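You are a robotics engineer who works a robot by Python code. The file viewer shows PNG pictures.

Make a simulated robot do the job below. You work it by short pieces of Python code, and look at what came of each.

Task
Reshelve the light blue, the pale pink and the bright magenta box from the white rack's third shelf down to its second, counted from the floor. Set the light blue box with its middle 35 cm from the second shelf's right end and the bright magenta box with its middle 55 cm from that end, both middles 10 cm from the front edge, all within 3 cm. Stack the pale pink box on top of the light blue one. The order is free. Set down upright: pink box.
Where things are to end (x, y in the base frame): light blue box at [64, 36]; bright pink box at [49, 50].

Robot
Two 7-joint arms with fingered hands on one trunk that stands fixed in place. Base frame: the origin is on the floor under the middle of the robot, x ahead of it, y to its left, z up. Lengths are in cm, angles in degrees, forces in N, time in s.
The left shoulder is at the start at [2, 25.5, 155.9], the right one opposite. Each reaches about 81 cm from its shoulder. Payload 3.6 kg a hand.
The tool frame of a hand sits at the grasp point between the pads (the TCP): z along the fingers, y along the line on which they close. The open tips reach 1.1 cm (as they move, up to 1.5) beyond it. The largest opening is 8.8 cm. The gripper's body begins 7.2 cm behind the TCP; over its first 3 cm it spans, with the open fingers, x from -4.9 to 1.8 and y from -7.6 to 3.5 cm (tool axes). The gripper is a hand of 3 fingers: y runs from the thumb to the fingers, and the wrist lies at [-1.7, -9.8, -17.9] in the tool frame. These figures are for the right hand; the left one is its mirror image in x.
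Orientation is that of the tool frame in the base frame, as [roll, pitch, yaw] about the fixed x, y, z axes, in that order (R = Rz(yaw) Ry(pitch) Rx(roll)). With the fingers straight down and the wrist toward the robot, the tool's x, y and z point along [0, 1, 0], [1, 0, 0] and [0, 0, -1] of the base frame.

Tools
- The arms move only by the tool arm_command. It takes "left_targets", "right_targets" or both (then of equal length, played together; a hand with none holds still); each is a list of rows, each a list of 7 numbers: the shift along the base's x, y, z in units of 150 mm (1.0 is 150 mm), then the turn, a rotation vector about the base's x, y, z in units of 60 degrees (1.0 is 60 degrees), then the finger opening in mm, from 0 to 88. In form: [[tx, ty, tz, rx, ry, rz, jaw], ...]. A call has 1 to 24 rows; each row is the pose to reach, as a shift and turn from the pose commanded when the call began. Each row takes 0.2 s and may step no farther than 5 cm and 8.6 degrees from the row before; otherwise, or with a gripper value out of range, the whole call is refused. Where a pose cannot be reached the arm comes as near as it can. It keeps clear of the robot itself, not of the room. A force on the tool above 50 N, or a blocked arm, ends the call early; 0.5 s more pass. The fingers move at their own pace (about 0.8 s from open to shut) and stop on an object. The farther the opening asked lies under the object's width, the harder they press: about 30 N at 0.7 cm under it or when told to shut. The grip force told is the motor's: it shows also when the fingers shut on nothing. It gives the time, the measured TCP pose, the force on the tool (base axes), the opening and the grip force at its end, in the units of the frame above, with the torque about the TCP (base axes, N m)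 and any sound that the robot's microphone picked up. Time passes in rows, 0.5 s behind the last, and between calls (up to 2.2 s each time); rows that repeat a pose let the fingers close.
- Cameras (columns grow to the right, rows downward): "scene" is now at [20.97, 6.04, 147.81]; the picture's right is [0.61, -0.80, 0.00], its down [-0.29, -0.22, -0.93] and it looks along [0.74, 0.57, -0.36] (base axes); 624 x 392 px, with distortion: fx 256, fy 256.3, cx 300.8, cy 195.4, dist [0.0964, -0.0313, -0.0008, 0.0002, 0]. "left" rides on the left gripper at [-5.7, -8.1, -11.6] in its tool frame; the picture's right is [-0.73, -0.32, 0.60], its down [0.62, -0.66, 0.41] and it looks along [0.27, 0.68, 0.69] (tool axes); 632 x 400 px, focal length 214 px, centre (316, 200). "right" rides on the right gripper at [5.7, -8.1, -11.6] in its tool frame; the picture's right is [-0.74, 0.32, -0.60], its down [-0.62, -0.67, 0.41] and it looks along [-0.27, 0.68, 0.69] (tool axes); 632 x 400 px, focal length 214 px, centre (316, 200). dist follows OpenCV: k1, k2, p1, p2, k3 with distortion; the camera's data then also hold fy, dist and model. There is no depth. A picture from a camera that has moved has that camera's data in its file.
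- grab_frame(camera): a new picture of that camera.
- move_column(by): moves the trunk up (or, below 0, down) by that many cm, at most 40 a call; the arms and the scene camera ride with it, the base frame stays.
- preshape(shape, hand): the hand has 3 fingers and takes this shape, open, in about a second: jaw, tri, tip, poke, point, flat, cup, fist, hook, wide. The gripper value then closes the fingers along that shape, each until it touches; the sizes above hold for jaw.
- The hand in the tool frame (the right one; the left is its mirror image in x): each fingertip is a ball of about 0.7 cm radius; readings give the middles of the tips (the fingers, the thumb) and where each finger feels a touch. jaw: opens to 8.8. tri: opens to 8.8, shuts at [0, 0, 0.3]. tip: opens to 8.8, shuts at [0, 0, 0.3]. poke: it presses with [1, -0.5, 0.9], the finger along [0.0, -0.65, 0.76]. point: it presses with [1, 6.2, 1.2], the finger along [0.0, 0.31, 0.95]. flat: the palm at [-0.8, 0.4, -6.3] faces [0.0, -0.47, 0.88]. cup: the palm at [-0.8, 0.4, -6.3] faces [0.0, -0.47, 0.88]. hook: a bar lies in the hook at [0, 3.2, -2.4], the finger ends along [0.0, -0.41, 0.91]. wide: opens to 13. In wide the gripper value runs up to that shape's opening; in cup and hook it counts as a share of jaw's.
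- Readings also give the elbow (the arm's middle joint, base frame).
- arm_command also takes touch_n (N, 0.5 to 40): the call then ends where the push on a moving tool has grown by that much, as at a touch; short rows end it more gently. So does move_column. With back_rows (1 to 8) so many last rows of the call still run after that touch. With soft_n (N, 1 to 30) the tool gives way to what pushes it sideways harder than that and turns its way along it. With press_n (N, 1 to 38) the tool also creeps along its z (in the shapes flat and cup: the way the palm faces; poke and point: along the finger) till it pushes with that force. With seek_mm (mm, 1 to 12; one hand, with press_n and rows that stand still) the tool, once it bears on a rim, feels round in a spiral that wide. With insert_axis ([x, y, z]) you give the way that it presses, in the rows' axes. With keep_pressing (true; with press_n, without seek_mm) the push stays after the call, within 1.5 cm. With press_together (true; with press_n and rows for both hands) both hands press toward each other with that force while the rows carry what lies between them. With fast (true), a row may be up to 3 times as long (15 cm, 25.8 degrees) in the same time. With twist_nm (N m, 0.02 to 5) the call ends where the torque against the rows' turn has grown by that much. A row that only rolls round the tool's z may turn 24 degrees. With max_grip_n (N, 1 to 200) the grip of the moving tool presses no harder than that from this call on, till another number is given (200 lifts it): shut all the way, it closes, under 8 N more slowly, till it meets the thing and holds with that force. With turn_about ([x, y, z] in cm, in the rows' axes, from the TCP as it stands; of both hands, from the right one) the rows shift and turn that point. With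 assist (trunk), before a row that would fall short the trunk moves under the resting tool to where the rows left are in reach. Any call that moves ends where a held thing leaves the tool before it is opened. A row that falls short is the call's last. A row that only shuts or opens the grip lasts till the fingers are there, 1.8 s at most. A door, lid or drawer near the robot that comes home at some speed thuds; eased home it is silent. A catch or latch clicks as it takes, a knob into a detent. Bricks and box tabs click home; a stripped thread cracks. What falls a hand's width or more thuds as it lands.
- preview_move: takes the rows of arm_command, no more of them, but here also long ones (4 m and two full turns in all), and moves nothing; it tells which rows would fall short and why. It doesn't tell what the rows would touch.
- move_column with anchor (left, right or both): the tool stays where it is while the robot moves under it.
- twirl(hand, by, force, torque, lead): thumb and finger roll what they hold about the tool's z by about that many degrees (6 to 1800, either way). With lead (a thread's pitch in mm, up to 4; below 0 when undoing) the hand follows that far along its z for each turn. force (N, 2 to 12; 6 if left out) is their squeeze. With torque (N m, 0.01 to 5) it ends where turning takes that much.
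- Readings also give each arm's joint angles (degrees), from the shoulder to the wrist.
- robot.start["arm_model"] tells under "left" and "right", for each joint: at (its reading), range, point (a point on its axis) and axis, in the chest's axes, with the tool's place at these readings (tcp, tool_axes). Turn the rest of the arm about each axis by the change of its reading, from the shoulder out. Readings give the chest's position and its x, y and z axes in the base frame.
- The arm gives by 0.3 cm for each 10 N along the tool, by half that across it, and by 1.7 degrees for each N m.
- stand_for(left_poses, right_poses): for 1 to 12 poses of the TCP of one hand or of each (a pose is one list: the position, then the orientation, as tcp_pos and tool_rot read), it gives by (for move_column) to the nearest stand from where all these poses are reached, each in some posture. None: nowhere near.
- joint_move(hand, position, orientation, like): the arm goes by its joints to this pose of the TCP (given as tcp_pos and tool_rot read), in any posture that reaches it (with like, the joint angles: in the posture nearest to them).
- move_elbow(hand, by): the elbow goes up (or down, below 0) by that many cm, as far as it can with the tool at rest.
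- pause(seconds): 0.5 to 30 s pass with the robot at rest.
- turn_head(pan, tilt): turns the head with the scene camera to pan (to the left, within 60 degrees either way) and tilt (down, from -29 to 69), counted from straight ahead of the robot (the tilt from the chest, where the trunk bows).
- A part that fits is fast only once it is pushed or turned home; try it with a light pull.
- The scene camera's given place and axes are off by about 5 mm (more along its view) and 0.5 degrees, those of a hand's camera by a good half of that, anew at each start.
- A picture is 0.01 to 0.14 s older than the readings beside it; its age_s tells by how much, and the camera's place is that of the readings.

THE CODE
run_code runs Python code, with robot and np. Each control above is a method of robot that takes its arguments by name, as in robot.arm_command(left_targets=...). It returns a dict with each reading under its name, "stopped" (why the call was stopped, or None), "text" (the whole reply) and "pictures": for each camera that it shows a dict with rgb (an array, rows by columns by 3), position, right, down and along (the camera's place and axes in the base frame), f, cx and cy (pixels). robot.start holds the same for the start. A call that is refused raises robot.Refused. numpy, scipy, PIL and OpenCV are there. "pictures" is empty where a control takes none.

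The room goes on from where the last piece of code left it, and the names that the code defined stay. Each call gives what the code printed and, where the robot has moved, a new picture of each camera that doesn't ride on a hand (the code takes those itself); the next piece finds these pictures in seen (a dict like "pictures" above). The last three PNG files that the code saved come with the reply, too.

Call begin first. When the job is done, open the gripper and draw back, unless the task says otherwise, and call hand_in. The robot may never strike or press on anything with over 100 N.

Request:
begin()

```text
The code runs in /workdir/runs/start0.
time: 0.0
left_tcp_pos: [30.61, 36.06, 160.09]
left_tool_rot: [-179.9, 0.0, 90.1]
left_contact_force: [-0.4, 0.5, -0.7]
left_ft_torque: [-0.03, 0.0, 0.0]
left_width: 8.76
left_finger_force: 0.1
left_shape: jaw
left_fingertips: [[-1.01, 5.03, 0.33], [1.01, 5.13, 0.27], [-0.04, -5.11, 0.08]]
left_joint angles: [20.1, 106.1, 23.4, 128.5, 105.5, -84.9, 43.4]
left_elbow: [1.38, 55.4, 165.85]
right_tcp_pos: [34.89, 3.89, 166.52]
right_tool_rot: [-179.8, 0.0, 90.1]
right_contact_force: [0.3, 0.2, 0.0]
right_ft_torque: [0.02, 0.0, -0.01]
right_width: 8.73
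right_finger_force: 0.0
right_shape: jaw
right_fingertips: [[1.03, 5.09, 0.25], [-1.02, 5.05, 0.29], [0.06, -5.1, 0.1]]
right_joint angles: [137.8, 7.1, -85.7, 92.4, -79.1, 95.0, -93.6]
right_elbow: [22.83, -26.33, 179.31]
trunk travel left (down, up): [-70.0, 5.7]
chest position: [0.23, 0.1, 155.85]
chest axes: [[1.0, 0.0004, -0.0025], [-0.0004, 1.0, -0.0013], [0.0025, 0.0013, 1.0]]
head pan, tilt: [37.3, 21.2]
at 0 s; pictures: scene
```

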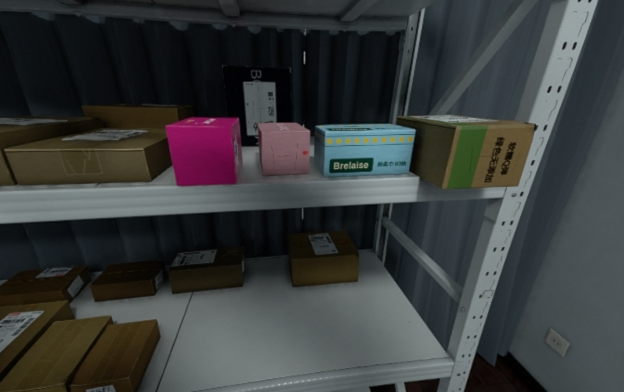

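```python
import numpy as np, cv2, json
from PIL import Image
s=robot.start
for k,v in s.items():
    if k not in('pictures','text'): print(k,v)
p=s['pictures']['scene']
print({k:v for k,v in p.items() if k!='rgb'})
def save(p,name,sc=2,crop=None,gam=1.0):
    a=p['rgb'] if isinstance(p,dict) else p
    if crop: a=a[crop[1]:crop[3],crop[0]:crop[2]]
    a=cv2.resize(a,None,fx=sc,fy=sc,interpolation=cv2.INTER_CUBIC)
    if gam!=1: a=(255*(a/255.)**gam).astype(np.uint8)
    Image.fromarray(a).save(name)
save(p,'s0.png',3,gam=0.7)
for c in('left','right'):
    r=robot.grab_frame(camera=c)
    q=r['pictures'][c]
    print({k:v for k,v in q.items() if k!='rgb'})
    save(q,c+'.png',2,gam=0.7)
```

```text
stopped None
time 0.0
left_tcp_pos [30.61, 36.06, 160.09]
left_tool_rot [-179.9, 0.0, 90.1]
left_contact_force [-0.4, 0.5, -0.7]
left_ft_torque [-0.03, 0.0, 0.0]
left_width 8.76
left_finger_force 0.1
left_shape jaw
left_fingertips [[-1.01, 5.03, 0.33], [1.01, 5.13, 0.27], [-0.04, -5.11, 0.08]]
left_joint angles [20.1, 106.1, 23.4, 128.5, 105.5, -84.9, 43.4]
left_elbow [1.38, 55.4, 165.85]
right_tcp_pos [34.89, 3.89, 166.52]
right_tool_rot [-179.8, 0.0, 90.1]
right_contact_force [0.3, 0.2, 0.0]
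right_ft_torque [0.02, 0.0, -0.01]
right_width 8.73
right_finger_force 0.0
right_shape jaw
right_fingertips [[1.03, 5.09, 0.25], [-1.02, 5.05, 0.29], [0.06, -5.1, 0.1]]
right_joint angles [137.8, 7.1, -85.7, 92.4, -79.1, 95.0, -93.6]
right_elbow [22.83, -26.33, 179.31]
trunk travel left (down, up) [-70.0, 5.7]
chest position [0.23, 0.1, 155.85]
chest axes [[1.0, 0.0004, -0.0025], [-0.0004, 1.0, -0.0013], [0.0025, 0.0013, 1.0]]
head pan, tilt [37.3, 21.2]
arm_model {'left': {'at': [20.05, 106.06, 23.37, 128.49, 105.49, -84.87, 43.41], 'range': [[-66.0, 170.0], [-23.0, 147.0], [-147.0, 147.0], [2.0, 144.0], [-164.0, 164.0], [-115.0, 115.0], [-172.0, 172.0]], 'point': [[1.75, 18.46, 0.11], [1.75, 25.26, 0.11], [0.85, 34.25, 2.56], [0.9, 54.91, 10.22], [7.83, 50.6, 15.4], [20.19, 37.19, 22.55], [23.51, 37.2, 18.17]], 'axis': [[0.0, -1.0, -0.0013], [0.9388, -0.0004, 0.3444], [0.0953, -0.9607, -0.2609], [0.6763, 0.2548, -0.6912], [-0.6311, 0.6844, -0.3652], [-0.5469, -0.7264, -0.4163], [-0.6044, -0.0016, 0.7967]], 'slides': [False, False, False, False, False, False, False], 'tcp': [30.03, 35.55, 4.69], 'tool_axes': [[-0.0009, 1.0, 0.0013], [1.0, 0.0009, 0.0032], [0.0032, 0.0013, -1.0]]}, 'right': {'at': [137.83, 7.08, -85.7, 92.44, -79.06, 95.03, -93.64], 'range': [[-66.0, 170.0], [-23.0, 147.0], [-147.0, 147.0], [2.0, 144.0], [-164.0, 164.0], [-115.0, 115.0], [-172.0, 172.0]], 'point': [[1.75, -18.86, 0.06], [1.75, -25.66, 0.05], [7.97, -26.82, 6.94], [22.57, -26.65, 23.44], [24.5, -17.73, 26.63], [24.46, 1.74, 28.81], [27.79, 1.75, 24.43]], 'axis': [[0.0, -1.0, -0.0013], [0.7423, 0.0009, -0.6701], [0.665, -0.1241, 0.7365], [-0.7464, -0.0752, 0.6612], [-0.0017, 0.9938, 0.1112], [-0.795, 0.0661, -0.6029], [0.6044, 0.0019, -0.7967]], 'slides': [False, False, False, False, False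, False, False], 'tcp': [34.3, 3.46, 10.95], 'tool_axes': [[0.0009, 1.0, 0.0031], [1.0, -0.0009, 0.0032], [0.0032, 0.0031, -1.0]]}}
{'position': array([ 20.97,   6.04, 147.81]), 'right': array([ 0.6066, -0.795 ,  0.    ]), 'down': array([-0.2884, -0.22  , -0.9319]), 'along': array([ 0.7409,  0.5652, -0.3627]), 'f': 256.0, 'cx': 300.8, 'cy': 195.4, 'fy': 256.3, 'dist': array([ 0.0964, -0.0313, -0.0008,  0.0002,  0.    ]), 'model': 'radial', 'age_s': 0.046}
{'position': array([ 22.63,  30.18, 171.88]), 'right': array([-0.3183, -0.7362, -0.5973]), 'down': array([-0.666 ,  0.622 , -0.4117]), 'along': array([ 0.6746,  0.2667, -0.6883]), 'f': 213.5, 'cx': 316.0, 'cy': 200.0, 'age_s': 0.023}
{'position': array([ 26.72,   9.62, 178.12]), 'right': array([ 0.318 , -0.7366,  0.5969]), 'down': array([-0.6667, -0.6214, -0.4117]), 'along': array([ 0.6742, -0.267 , -0.6886]), 'f': 213.5, 'cx': 316.0, 'cy': 200.0, 'age_s': 0.045}
at 0 s; pictures: s0.png, left.png, right.png
```

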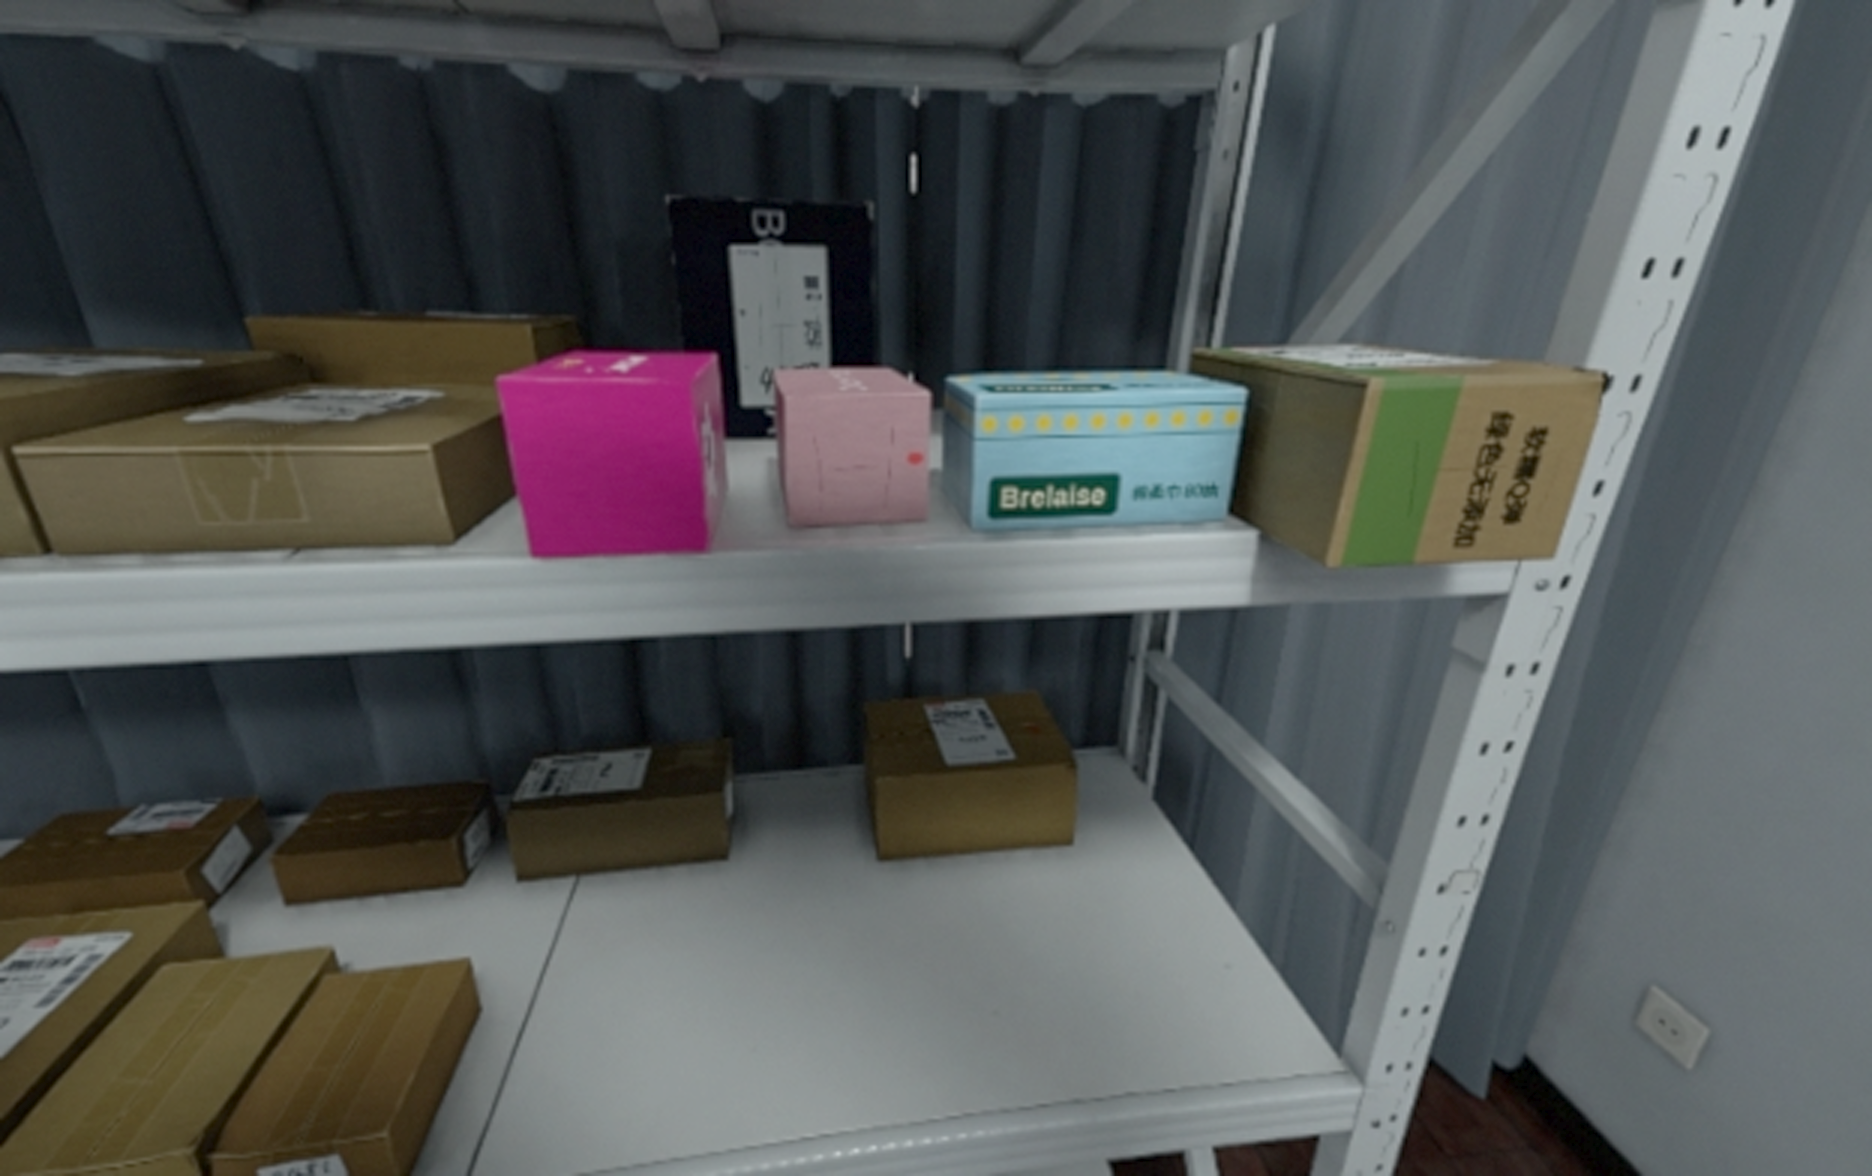

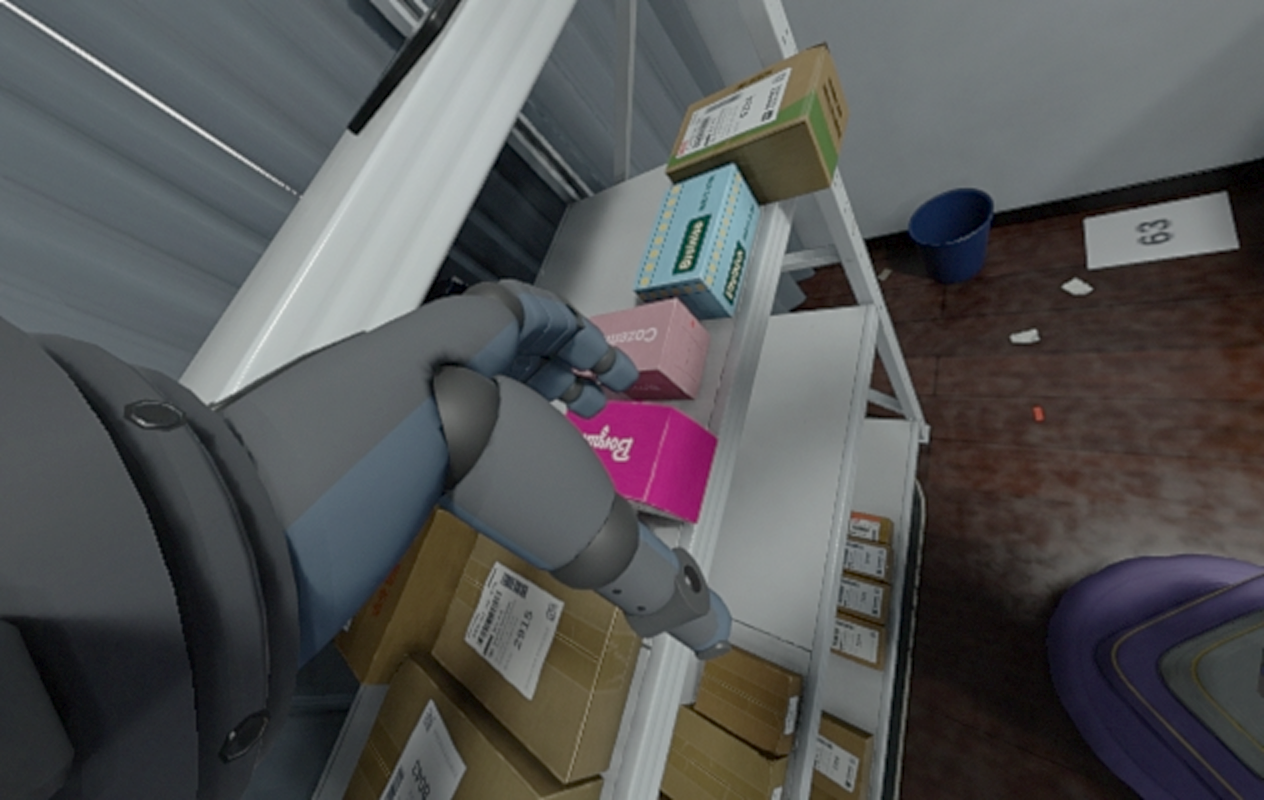

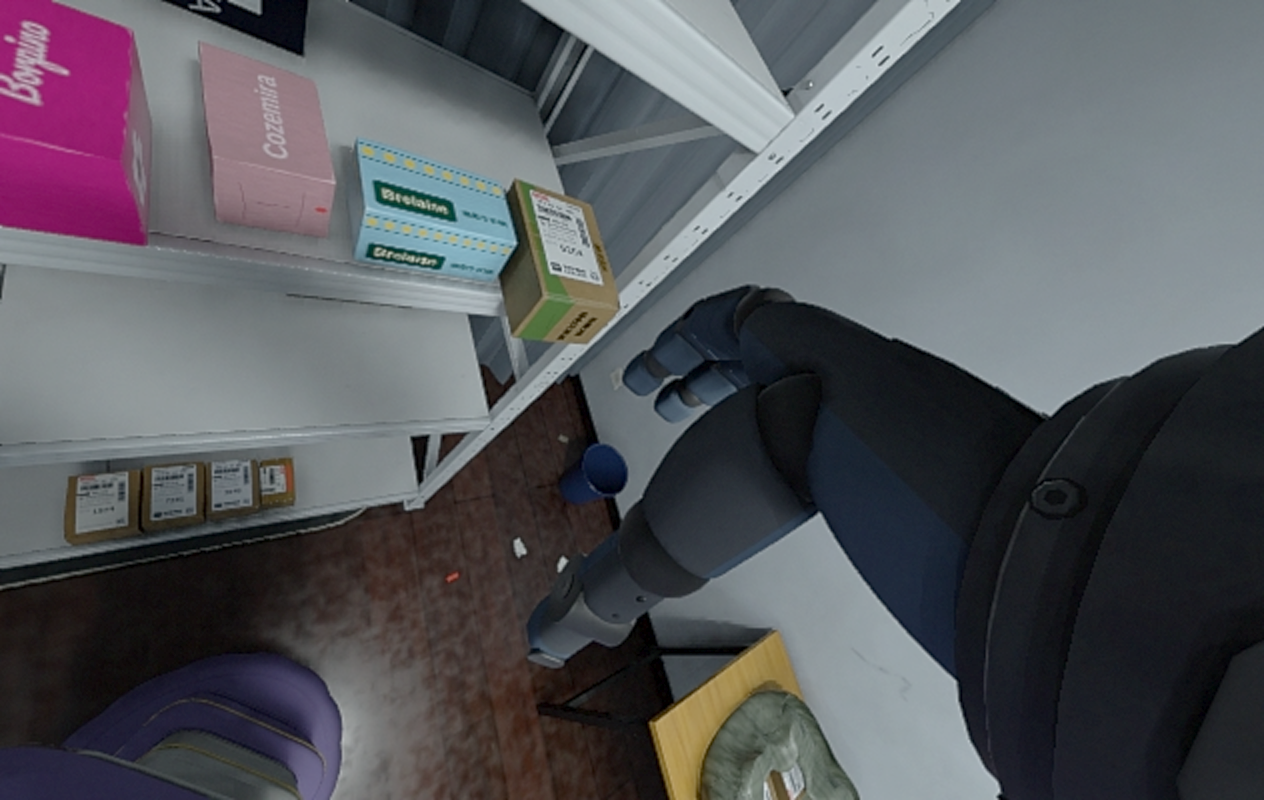

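```python
from scipy.spatial.transform import Rotation as Rot
from scipy.optimize import least_squares
def KD(p):
    K=np.array([[p['f'],0,p['cx']],[0,p.get('fy',p['f']),p['cy']],[0,0,1.]])
    D=np.array(p.get('dist',np.zeros(5)),float)
    return K,D
def RC(p): return np.array([p['right'],p['down'],p['along']],float)
def ray(p,u,v):
    K,D=KD(p)
    x=cv2.undistortPointsIter(np.array([[[u,v]]],float),K,D,None,None,(3,100,1e-9))[0,0]
    d=RC(p).T@np.array([x[0],x[1],1.]); return np.array(p['position'],float),d/np.linalg.norm(d)
def proj(p,X):
    K,D=KD(p); X=np.atleast_2d(np.array(X,float))
    Y=(X-p['position'])@RC(p).T
    return cv2.projectPoints(Y,np.zeros(3),np.zeros(3),K,D)[0][:,0]
def tri(obs):
    A=np.zeros((3,3));b=np.zeros(3)
    for p,u,v in obs:
        o,d=ray(p,u,v);M=np.eye(3)-np.outer(d,d);A+=M;b+=M@o
    X=np.linalg.solve(A,b)
    return X,[np.round(proj(p,X)[0]-[u,v],1) for p,u,v in obs]
def atz(p,u,v,z):
    o,d=ray(p,u,v); return o+d*(z-o[2])/d[2]
S0=s['pictures']['scene']
L0=robot.grab_frame(camera='left')['pictures']['left']
R0=robot.grab_frame(camera='right')['pictures']['right']
def px(u,v,sc): return ((u+.5)/sc-.5,(v+.5)/sc-.5)
np.set_printoptions(precision=2,suppress=True,linewidth=150)
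pts={
'mag_fr_bot':[(S0,*px(708,550,3)),(L0,*px(697,522,2)),(R0,*px(147,245,2))],
'mag_fr_top':[(S0,*px(692,381,3)),(R0,*px(122,160,2))],
'mag_br_top':[(S0,*px(717,353,3)),(R0,*px(133,31,2))],
'pink_fr_top':[(S0,*px(930,391,3)),(R0,*px(335,183,2))],
'pink_fl_top':[(S0,*px(783,394,3)),(R0,*px(212,156,2))],
'pink_fl_bot':[(S0,*px(790,525,3)),(R0,*px(217,220,2)),(L0,*px(695,398,2))],
'pink_fr_bot':[(S0,*px(927,519,3)),(R0,*px(328,237,2))],
'pink_bl_top':[(S0,*px(776,369,3)),(R0,*px(198,42,2))],
'pink_br_top':[(S0,*px(888,367,3)),(R0,*px(316,81,2))],
'blue_fl_top':[(S0,*px(975,397,3)),(R0,*px(364,205,2)),(L0,*px(712,290,2))],
'blue_fr_top':[(S0,*px(1247,389,3)),(R0,*px(517,245,2)),(L0,*px(735,165,2))],
'blue_fl_bot':[(S0,*px(973,529,3)),(R0,*px(355,260,2)),(L0,*px(732,317,2))],
'blue_fr_bot':[(S0,*px(1226,518,3)),(R0,*px(494,281,2)),(L0,*px(759,205,2))],
'blue_bl_top':[(S0,*px(946,376,3)),(R0,*px(357,139,2)),(L0,*px(636,292,2))],
'sh2_fr':[(S0,*px(1345,1072,3)),(R0,*px(489,417,2)),(L0,*px(868,306,2))],
'sh2_br':[(S0,*px(1120,750,3))],
}
for k,o in pts.items():
    if len(o)>1: print(k,*tri(o))
```

```text
mag_fr_bot [ 46.08  42.05 132.27] [array([-12.4,   8.5]), array([  2.2, -23.5]), array([-25. ,  -6.4])]
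mag_fr_top [ 46.47  38.46 143.29] [array([1.7, 0.1]), array([-2.6, -0.5])]
mag_br_top [ 55.99  47.78 143.57] [array([1.5, 0.1]), array([-2.7, -1. ])]
pink_fr_top [ 58.44  32.42 142.15] [array([ 1.3, -0. ]), array([-1.4, -0.5])]
pink_fl_top [ 52.19  37.95 142.16] [array([1.7, 0. ]), array([-2.4, -0.7])]
pink_fl_bot [ 52.24  37.79 134.9 ] [array([ 2.7, -1.6]), array([-0.3, -0.3]), array([0.5, 2.3])]
pink_fr_bot [ 58.62  32.53 134.44] [array([ 1.7, -0. ]), array([-1.8, -0.5])]
pink_bl_top [ 60.96  47.7  142.23] [array([1., 0.]), array([-1.6, -0.7])]
pink_br_top [ 67.36  42.36 142.23] [array([ 1.8, -0. ]), array([-2.3, -1.1])]
blue_fl_top [ 57.67  28.98 142.13] [array([0.7, 0.2]), array([-2.4,  3.6]), array([-3.2, -2.4])]
blue_fr_top [ 69.45  17.97 142.23] [array([ 2.3, -1. ]), array([-0.5, -0.9]), array([0.4, 1.4])]
blue_fl_bot [ 58.51  29.01 134.66] [array([ 2.2, -1.1]), array([-0.5, -0.7]), array([0.6, 1.6])]
blue_fr_bot [ 69.73  17.88 134.91] [array([ 3.1, -2.5]), array([ 0.6, -0.7]), array([0.6, 3.5])]
blue_bl_top [ 64.72  35.42 142.35] [array([ 1.9, -0.5]), array([-1.5, -0.4]), array([-0.1,  0.5])]
sh2_fr [81.21  5.34 86.92] [array([ 3.2, -1.4]), array([-0.3, -0. ]), array([-0. ,  1.7])]
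at 0 s; pictures: none, as the robot has not moved
```

```python
def show(r,keys=('time','stopped','left_tcp_pos','left_tool_rot','left_contact_force','left_ft_torque','left_width','left_finger_force','left_joint angles','left_elbow','chest position')):
    for k in keys:
        if k in r: print(k,r[k])
views={'S0':S0,'L0':L0,'R0':R0}
r=robot.turn_head(pan=58,tilt=10); print(r['text'])
views['S1']=robot.grab_frame(camera='scene')['pictures']['scene']
r=robot.turn_head(pan=40,tilt=50)
views['S2']=robot.grab_frame(camera='scene')['pictures']['scene']
r=robot.turn_head(pan=40,tilt=0)
views['S3']=robot.grab_frame(camera='scene')['pictures']['scene']
for k in('S1','S2','S3'):
    save(views[k],k+'.png',2.5,gam=0.7); print(views[k]['position'],views[k]['along'])
```

```text
time: 1.2
left_tcp_pos: [30.6, 36.05, 160.11]
left_tool_rot: [-179.9, 0.0, 90.1]
left_contact_force: [0.2, -0.6, 0.9]
left_ft_torque: [0.02, -0.02, 0.01]
left_width: 8.76
left_finger_force: 0.0
left_shape: jaw
left_fingertips: [[-1.01, 5.03, 0.33], [1.01, 5.13, 0.27], [-0.04, -5.11, 0.08]]
left_joint angles: [20.1, 106.1, 23.4, 128.4, 105.6, -84.9, 43.4]
left_elbow: [1.28, 55.37, 166.0]
right_tcp_pos: [34.88, 3.9, 166.49]
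right_tool_rot: [-179.8, 0.0, 90.1]
right_contact_force: [-0.5, -1.2, 0.5]
right_ft_torque: [0.0, -0.01, 0.02]
right_width: 8.73
right_finger_force: 0.1
right_shape: jaw
right_fingertips: [[1.03, 5.09, 0.25], [-1.02, 5.05, 0.29], [0.06, -5.1, 0.1]]
right_joint angles: [137.8, 7.0, -85.7, 92.4, -79.0, 95.1, -93.7]
right_elbow: [22.83, -26.33, 179.31]
trunk travel left (down, up): [-70.0, 5.7]
chest position: [0.23, 0.1, 155.85]
chest axes: [[1.0, 0.0, -0.0025], [0.0, 1.0, -0.0013], [0.0025, 0.0013, 1.0]]
head pan, tilt: [58.0, 9.9]
[ 18.44   8.37 149.7 ] [ 0.52  0.83 -0.17]
[ 19.39   5.28 143.3 ] [ 0.49  0.41 -0.77]
[ 20.5    6.21 151.34] [ 0.77  0.64 -0.  ]
at 4 s; pictures: scene, S1.png, S2.png, S3.png
```

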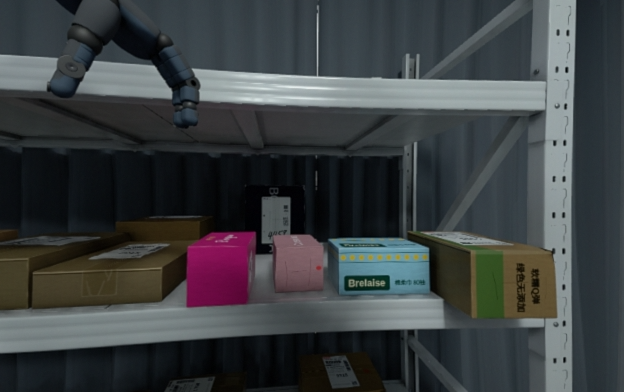

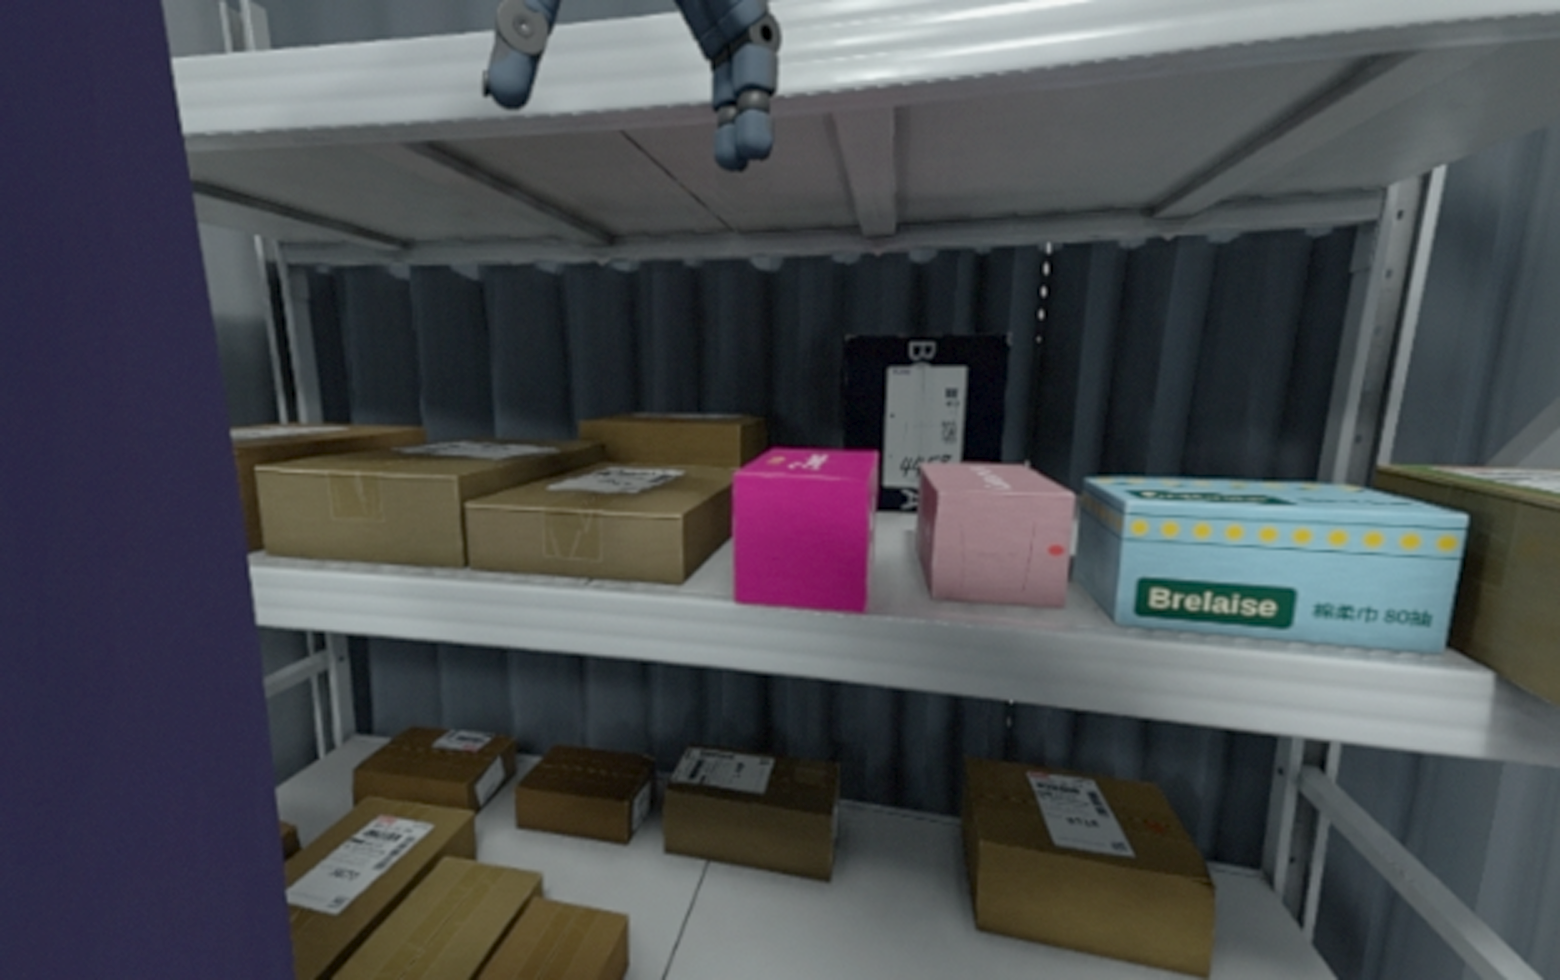

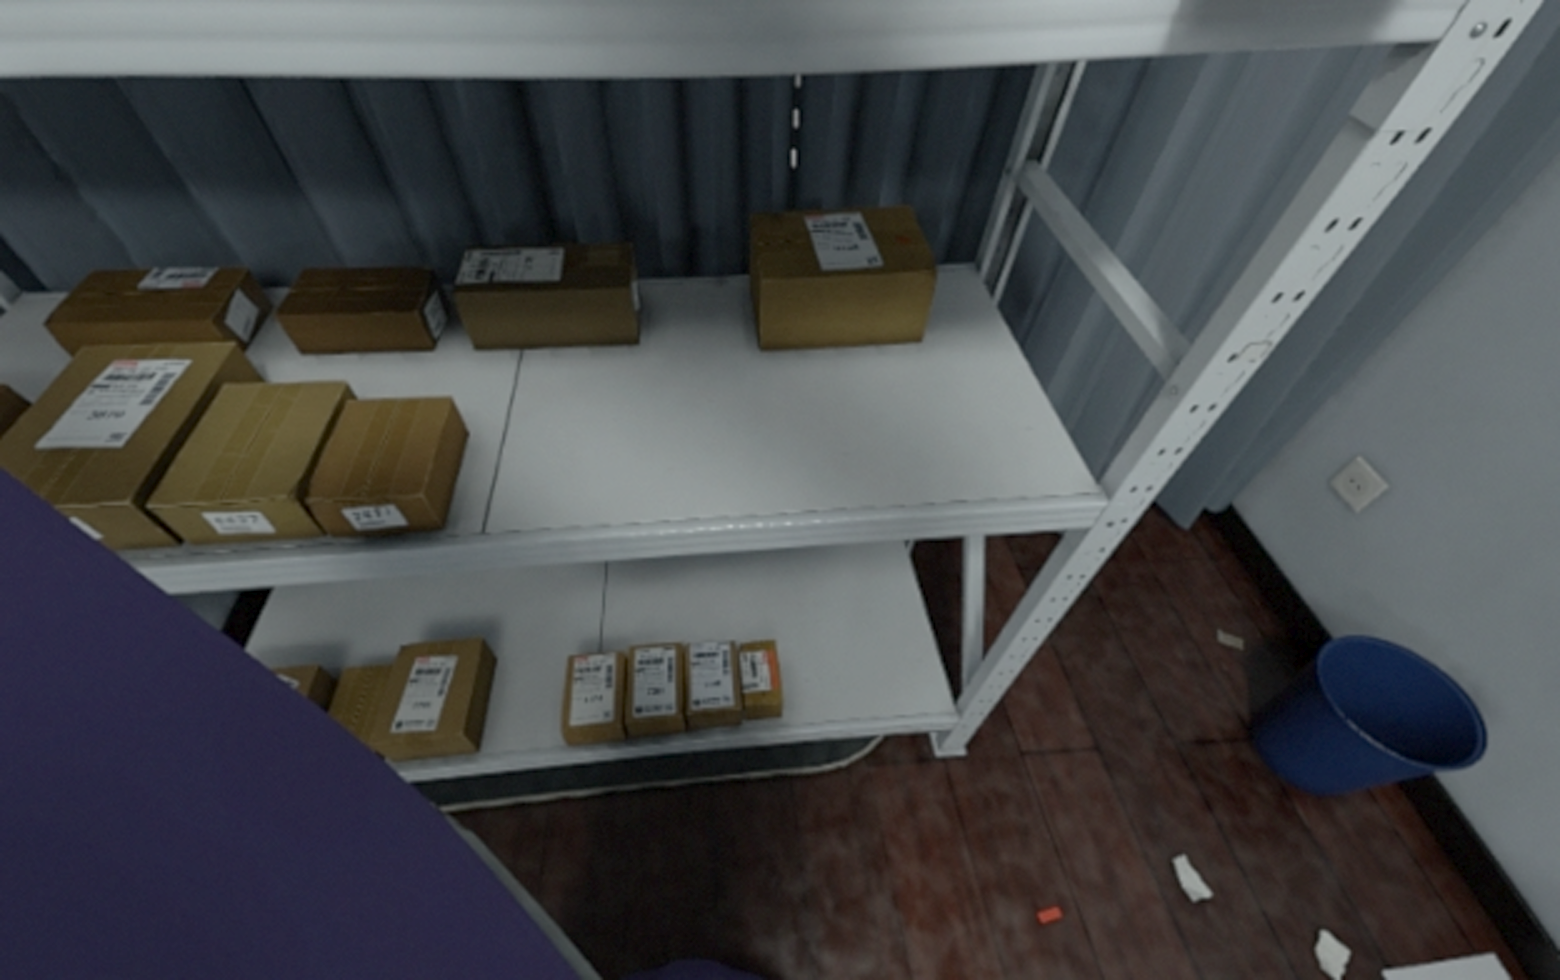

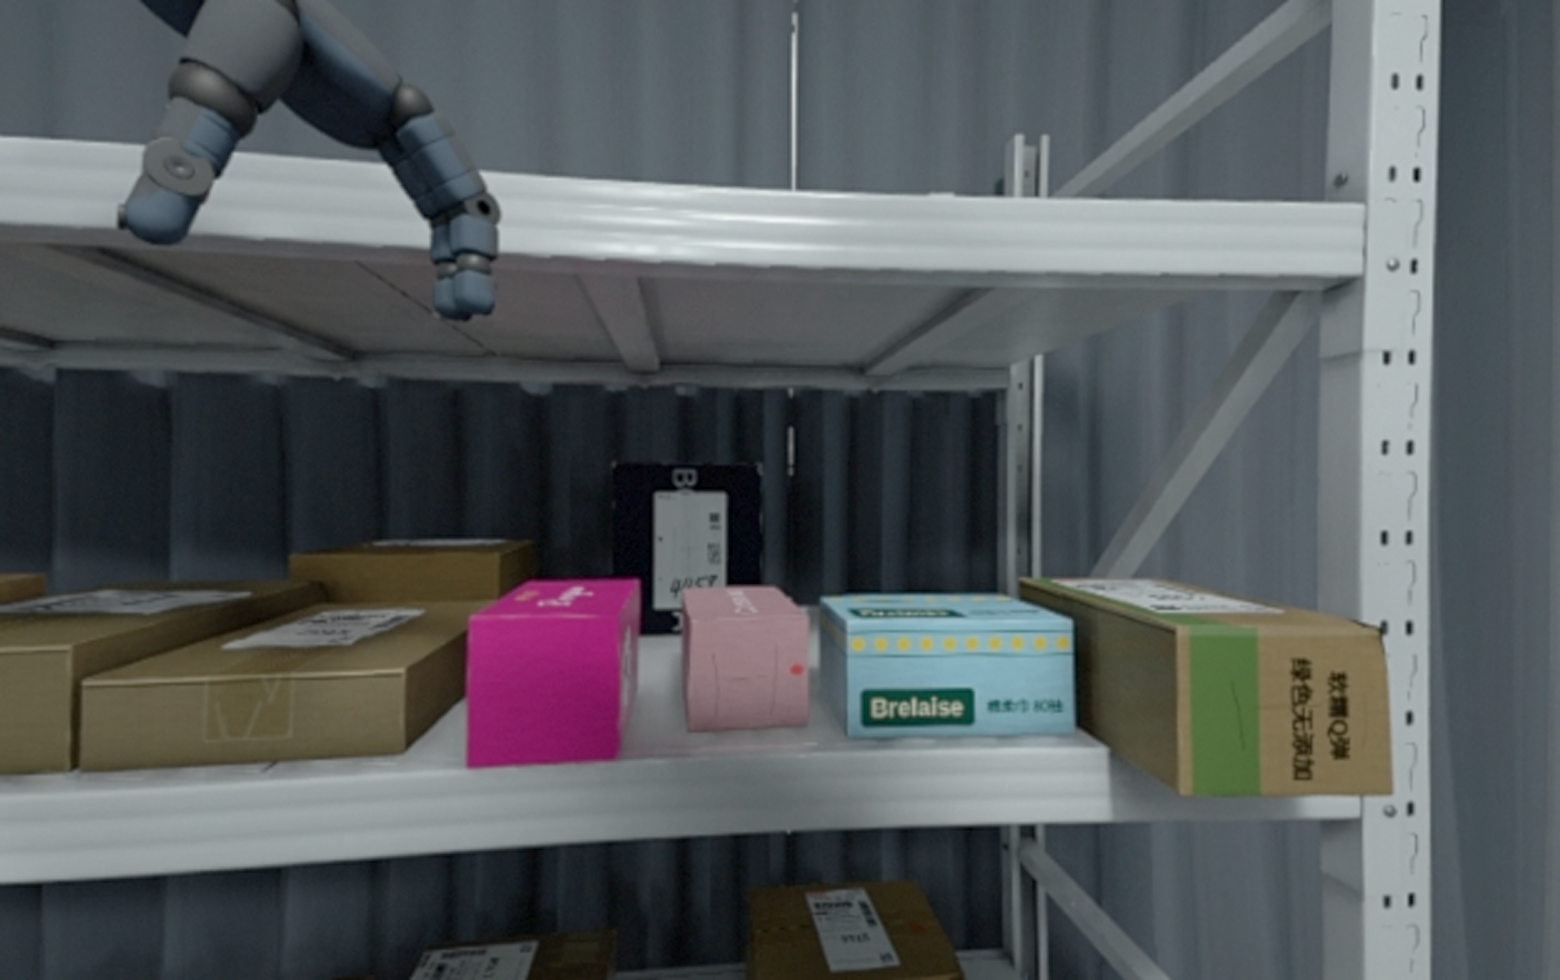

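```python
AM=s['arm_model']
def fk(q,chest_pos,chest_axes,hand='left'):
    m=AM[hand]; R=np.eye(3); t=np.zeros(3); P=[];A=[]
    for i in range(7):
        p=np.array(m['point'][i]);a=np.array(m['axis'][i]);a=a/np.linalg.norm(a)
        P.append(R@p+t);A.append(R@a)
        Ri=Rot.from_rotvec(a*np.radians(q[i]-m['at'][i])).as_matrix()
        t=R@(p-Ri@p)+t; R=R@Ri
    C=np.array(chest_axes).T; c=np.array(chest_pos)
    tcp=C@(R@np.array(m['tcp'])+t)+c
    T=C@R@np.array(m['tool_axes']).T
    return tcp,T,np.array(P)@C.T+c,np.array(A)@C.T
print(fk(r['left_joint angles'],r['chest position'],r['chest axes']))
def grid(p,name,crop,sc=8,gam=0.7,step=10,marks=None):
    x0,y0,x1,y1=crop
    a=p['rgb'][y0:y1,x0:x1]
    a=cv2.resize(a,None,fx=sc,fy=sc,interpolation=cv2.INTER_CUBIC)
    a=np.ascontiguousarray((255*(a/255.)**gam).astype(np.uint8))
    for x in range((x0//step+1)*step,x1,step):
        X=int((x-x0+.5)*sc); cv2.line(a,(X,0),(X,8),(255,255,0),1); cv2.putText(a,str(x),(X-12,20),0,0.4,(255,255,0),1)
    for y in range((y0//step+1)*step,y1,step):
        Y=int((y-y0+.5)*sc); cv2.line(a,(0,Y),(8,Y),(255,255,0),1); cv2.putText(a,str(y),(10,Y+4),0,0.4,(255,255,0),1)
    if marks is not None:
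        for seg in marks:
            uv=proj(p,seg); uv=((uv-[x0,y0]+.5)*sc).astype(np.int32)
            if len(uv)==1: cv2.circle(a,tuple(int(i) for i in uv[0]),4,(255,0,0),1)
            else: cv2.polylines(a,[uv],False,(0,255,0),1,cv2.LINE_AA)
    Image.fromarray(a).save(name)
grid(S0,'a.png',(130,105,430,200),6)
grid(R0,'b.png',(0,0,300,180),6)
grid(L0,'c.png',(250,60,430,300),6)
```

```text
(array([ 30.26,  35.66, 160.48]), array([[-0.,  1.,  0.],
       [ 1.,  0., -0.],
       [-0.,  0., -1.]]), array([[  1.98,  18.56, 155.93],
       [  1.98,  25.36, 155.92],
       [  1.08,  34.35, 158.37],
       [  1.14,  55.02, 166.02],
       [  8.08,  50.72, 171.2 ],
       [ 20.46,  37.34, 178.36],
       [ 23.77,  37.34, 173.97]]), array([[-0.  , -1.  ,  0.  ],
       [ 0.94,  0.  ,  0.34],
       [ 0.1 , -0.96, -0.26],
       [ 0.68,  0.25, -0.69],
       [-0.63,  0.68, -0.37],
       [-0.55, -0.73, -0.41],
       [-0.6 ,  0.  ,  0.8 ]]))
at 4 s; pictures: a.png, b.png, c.png
```

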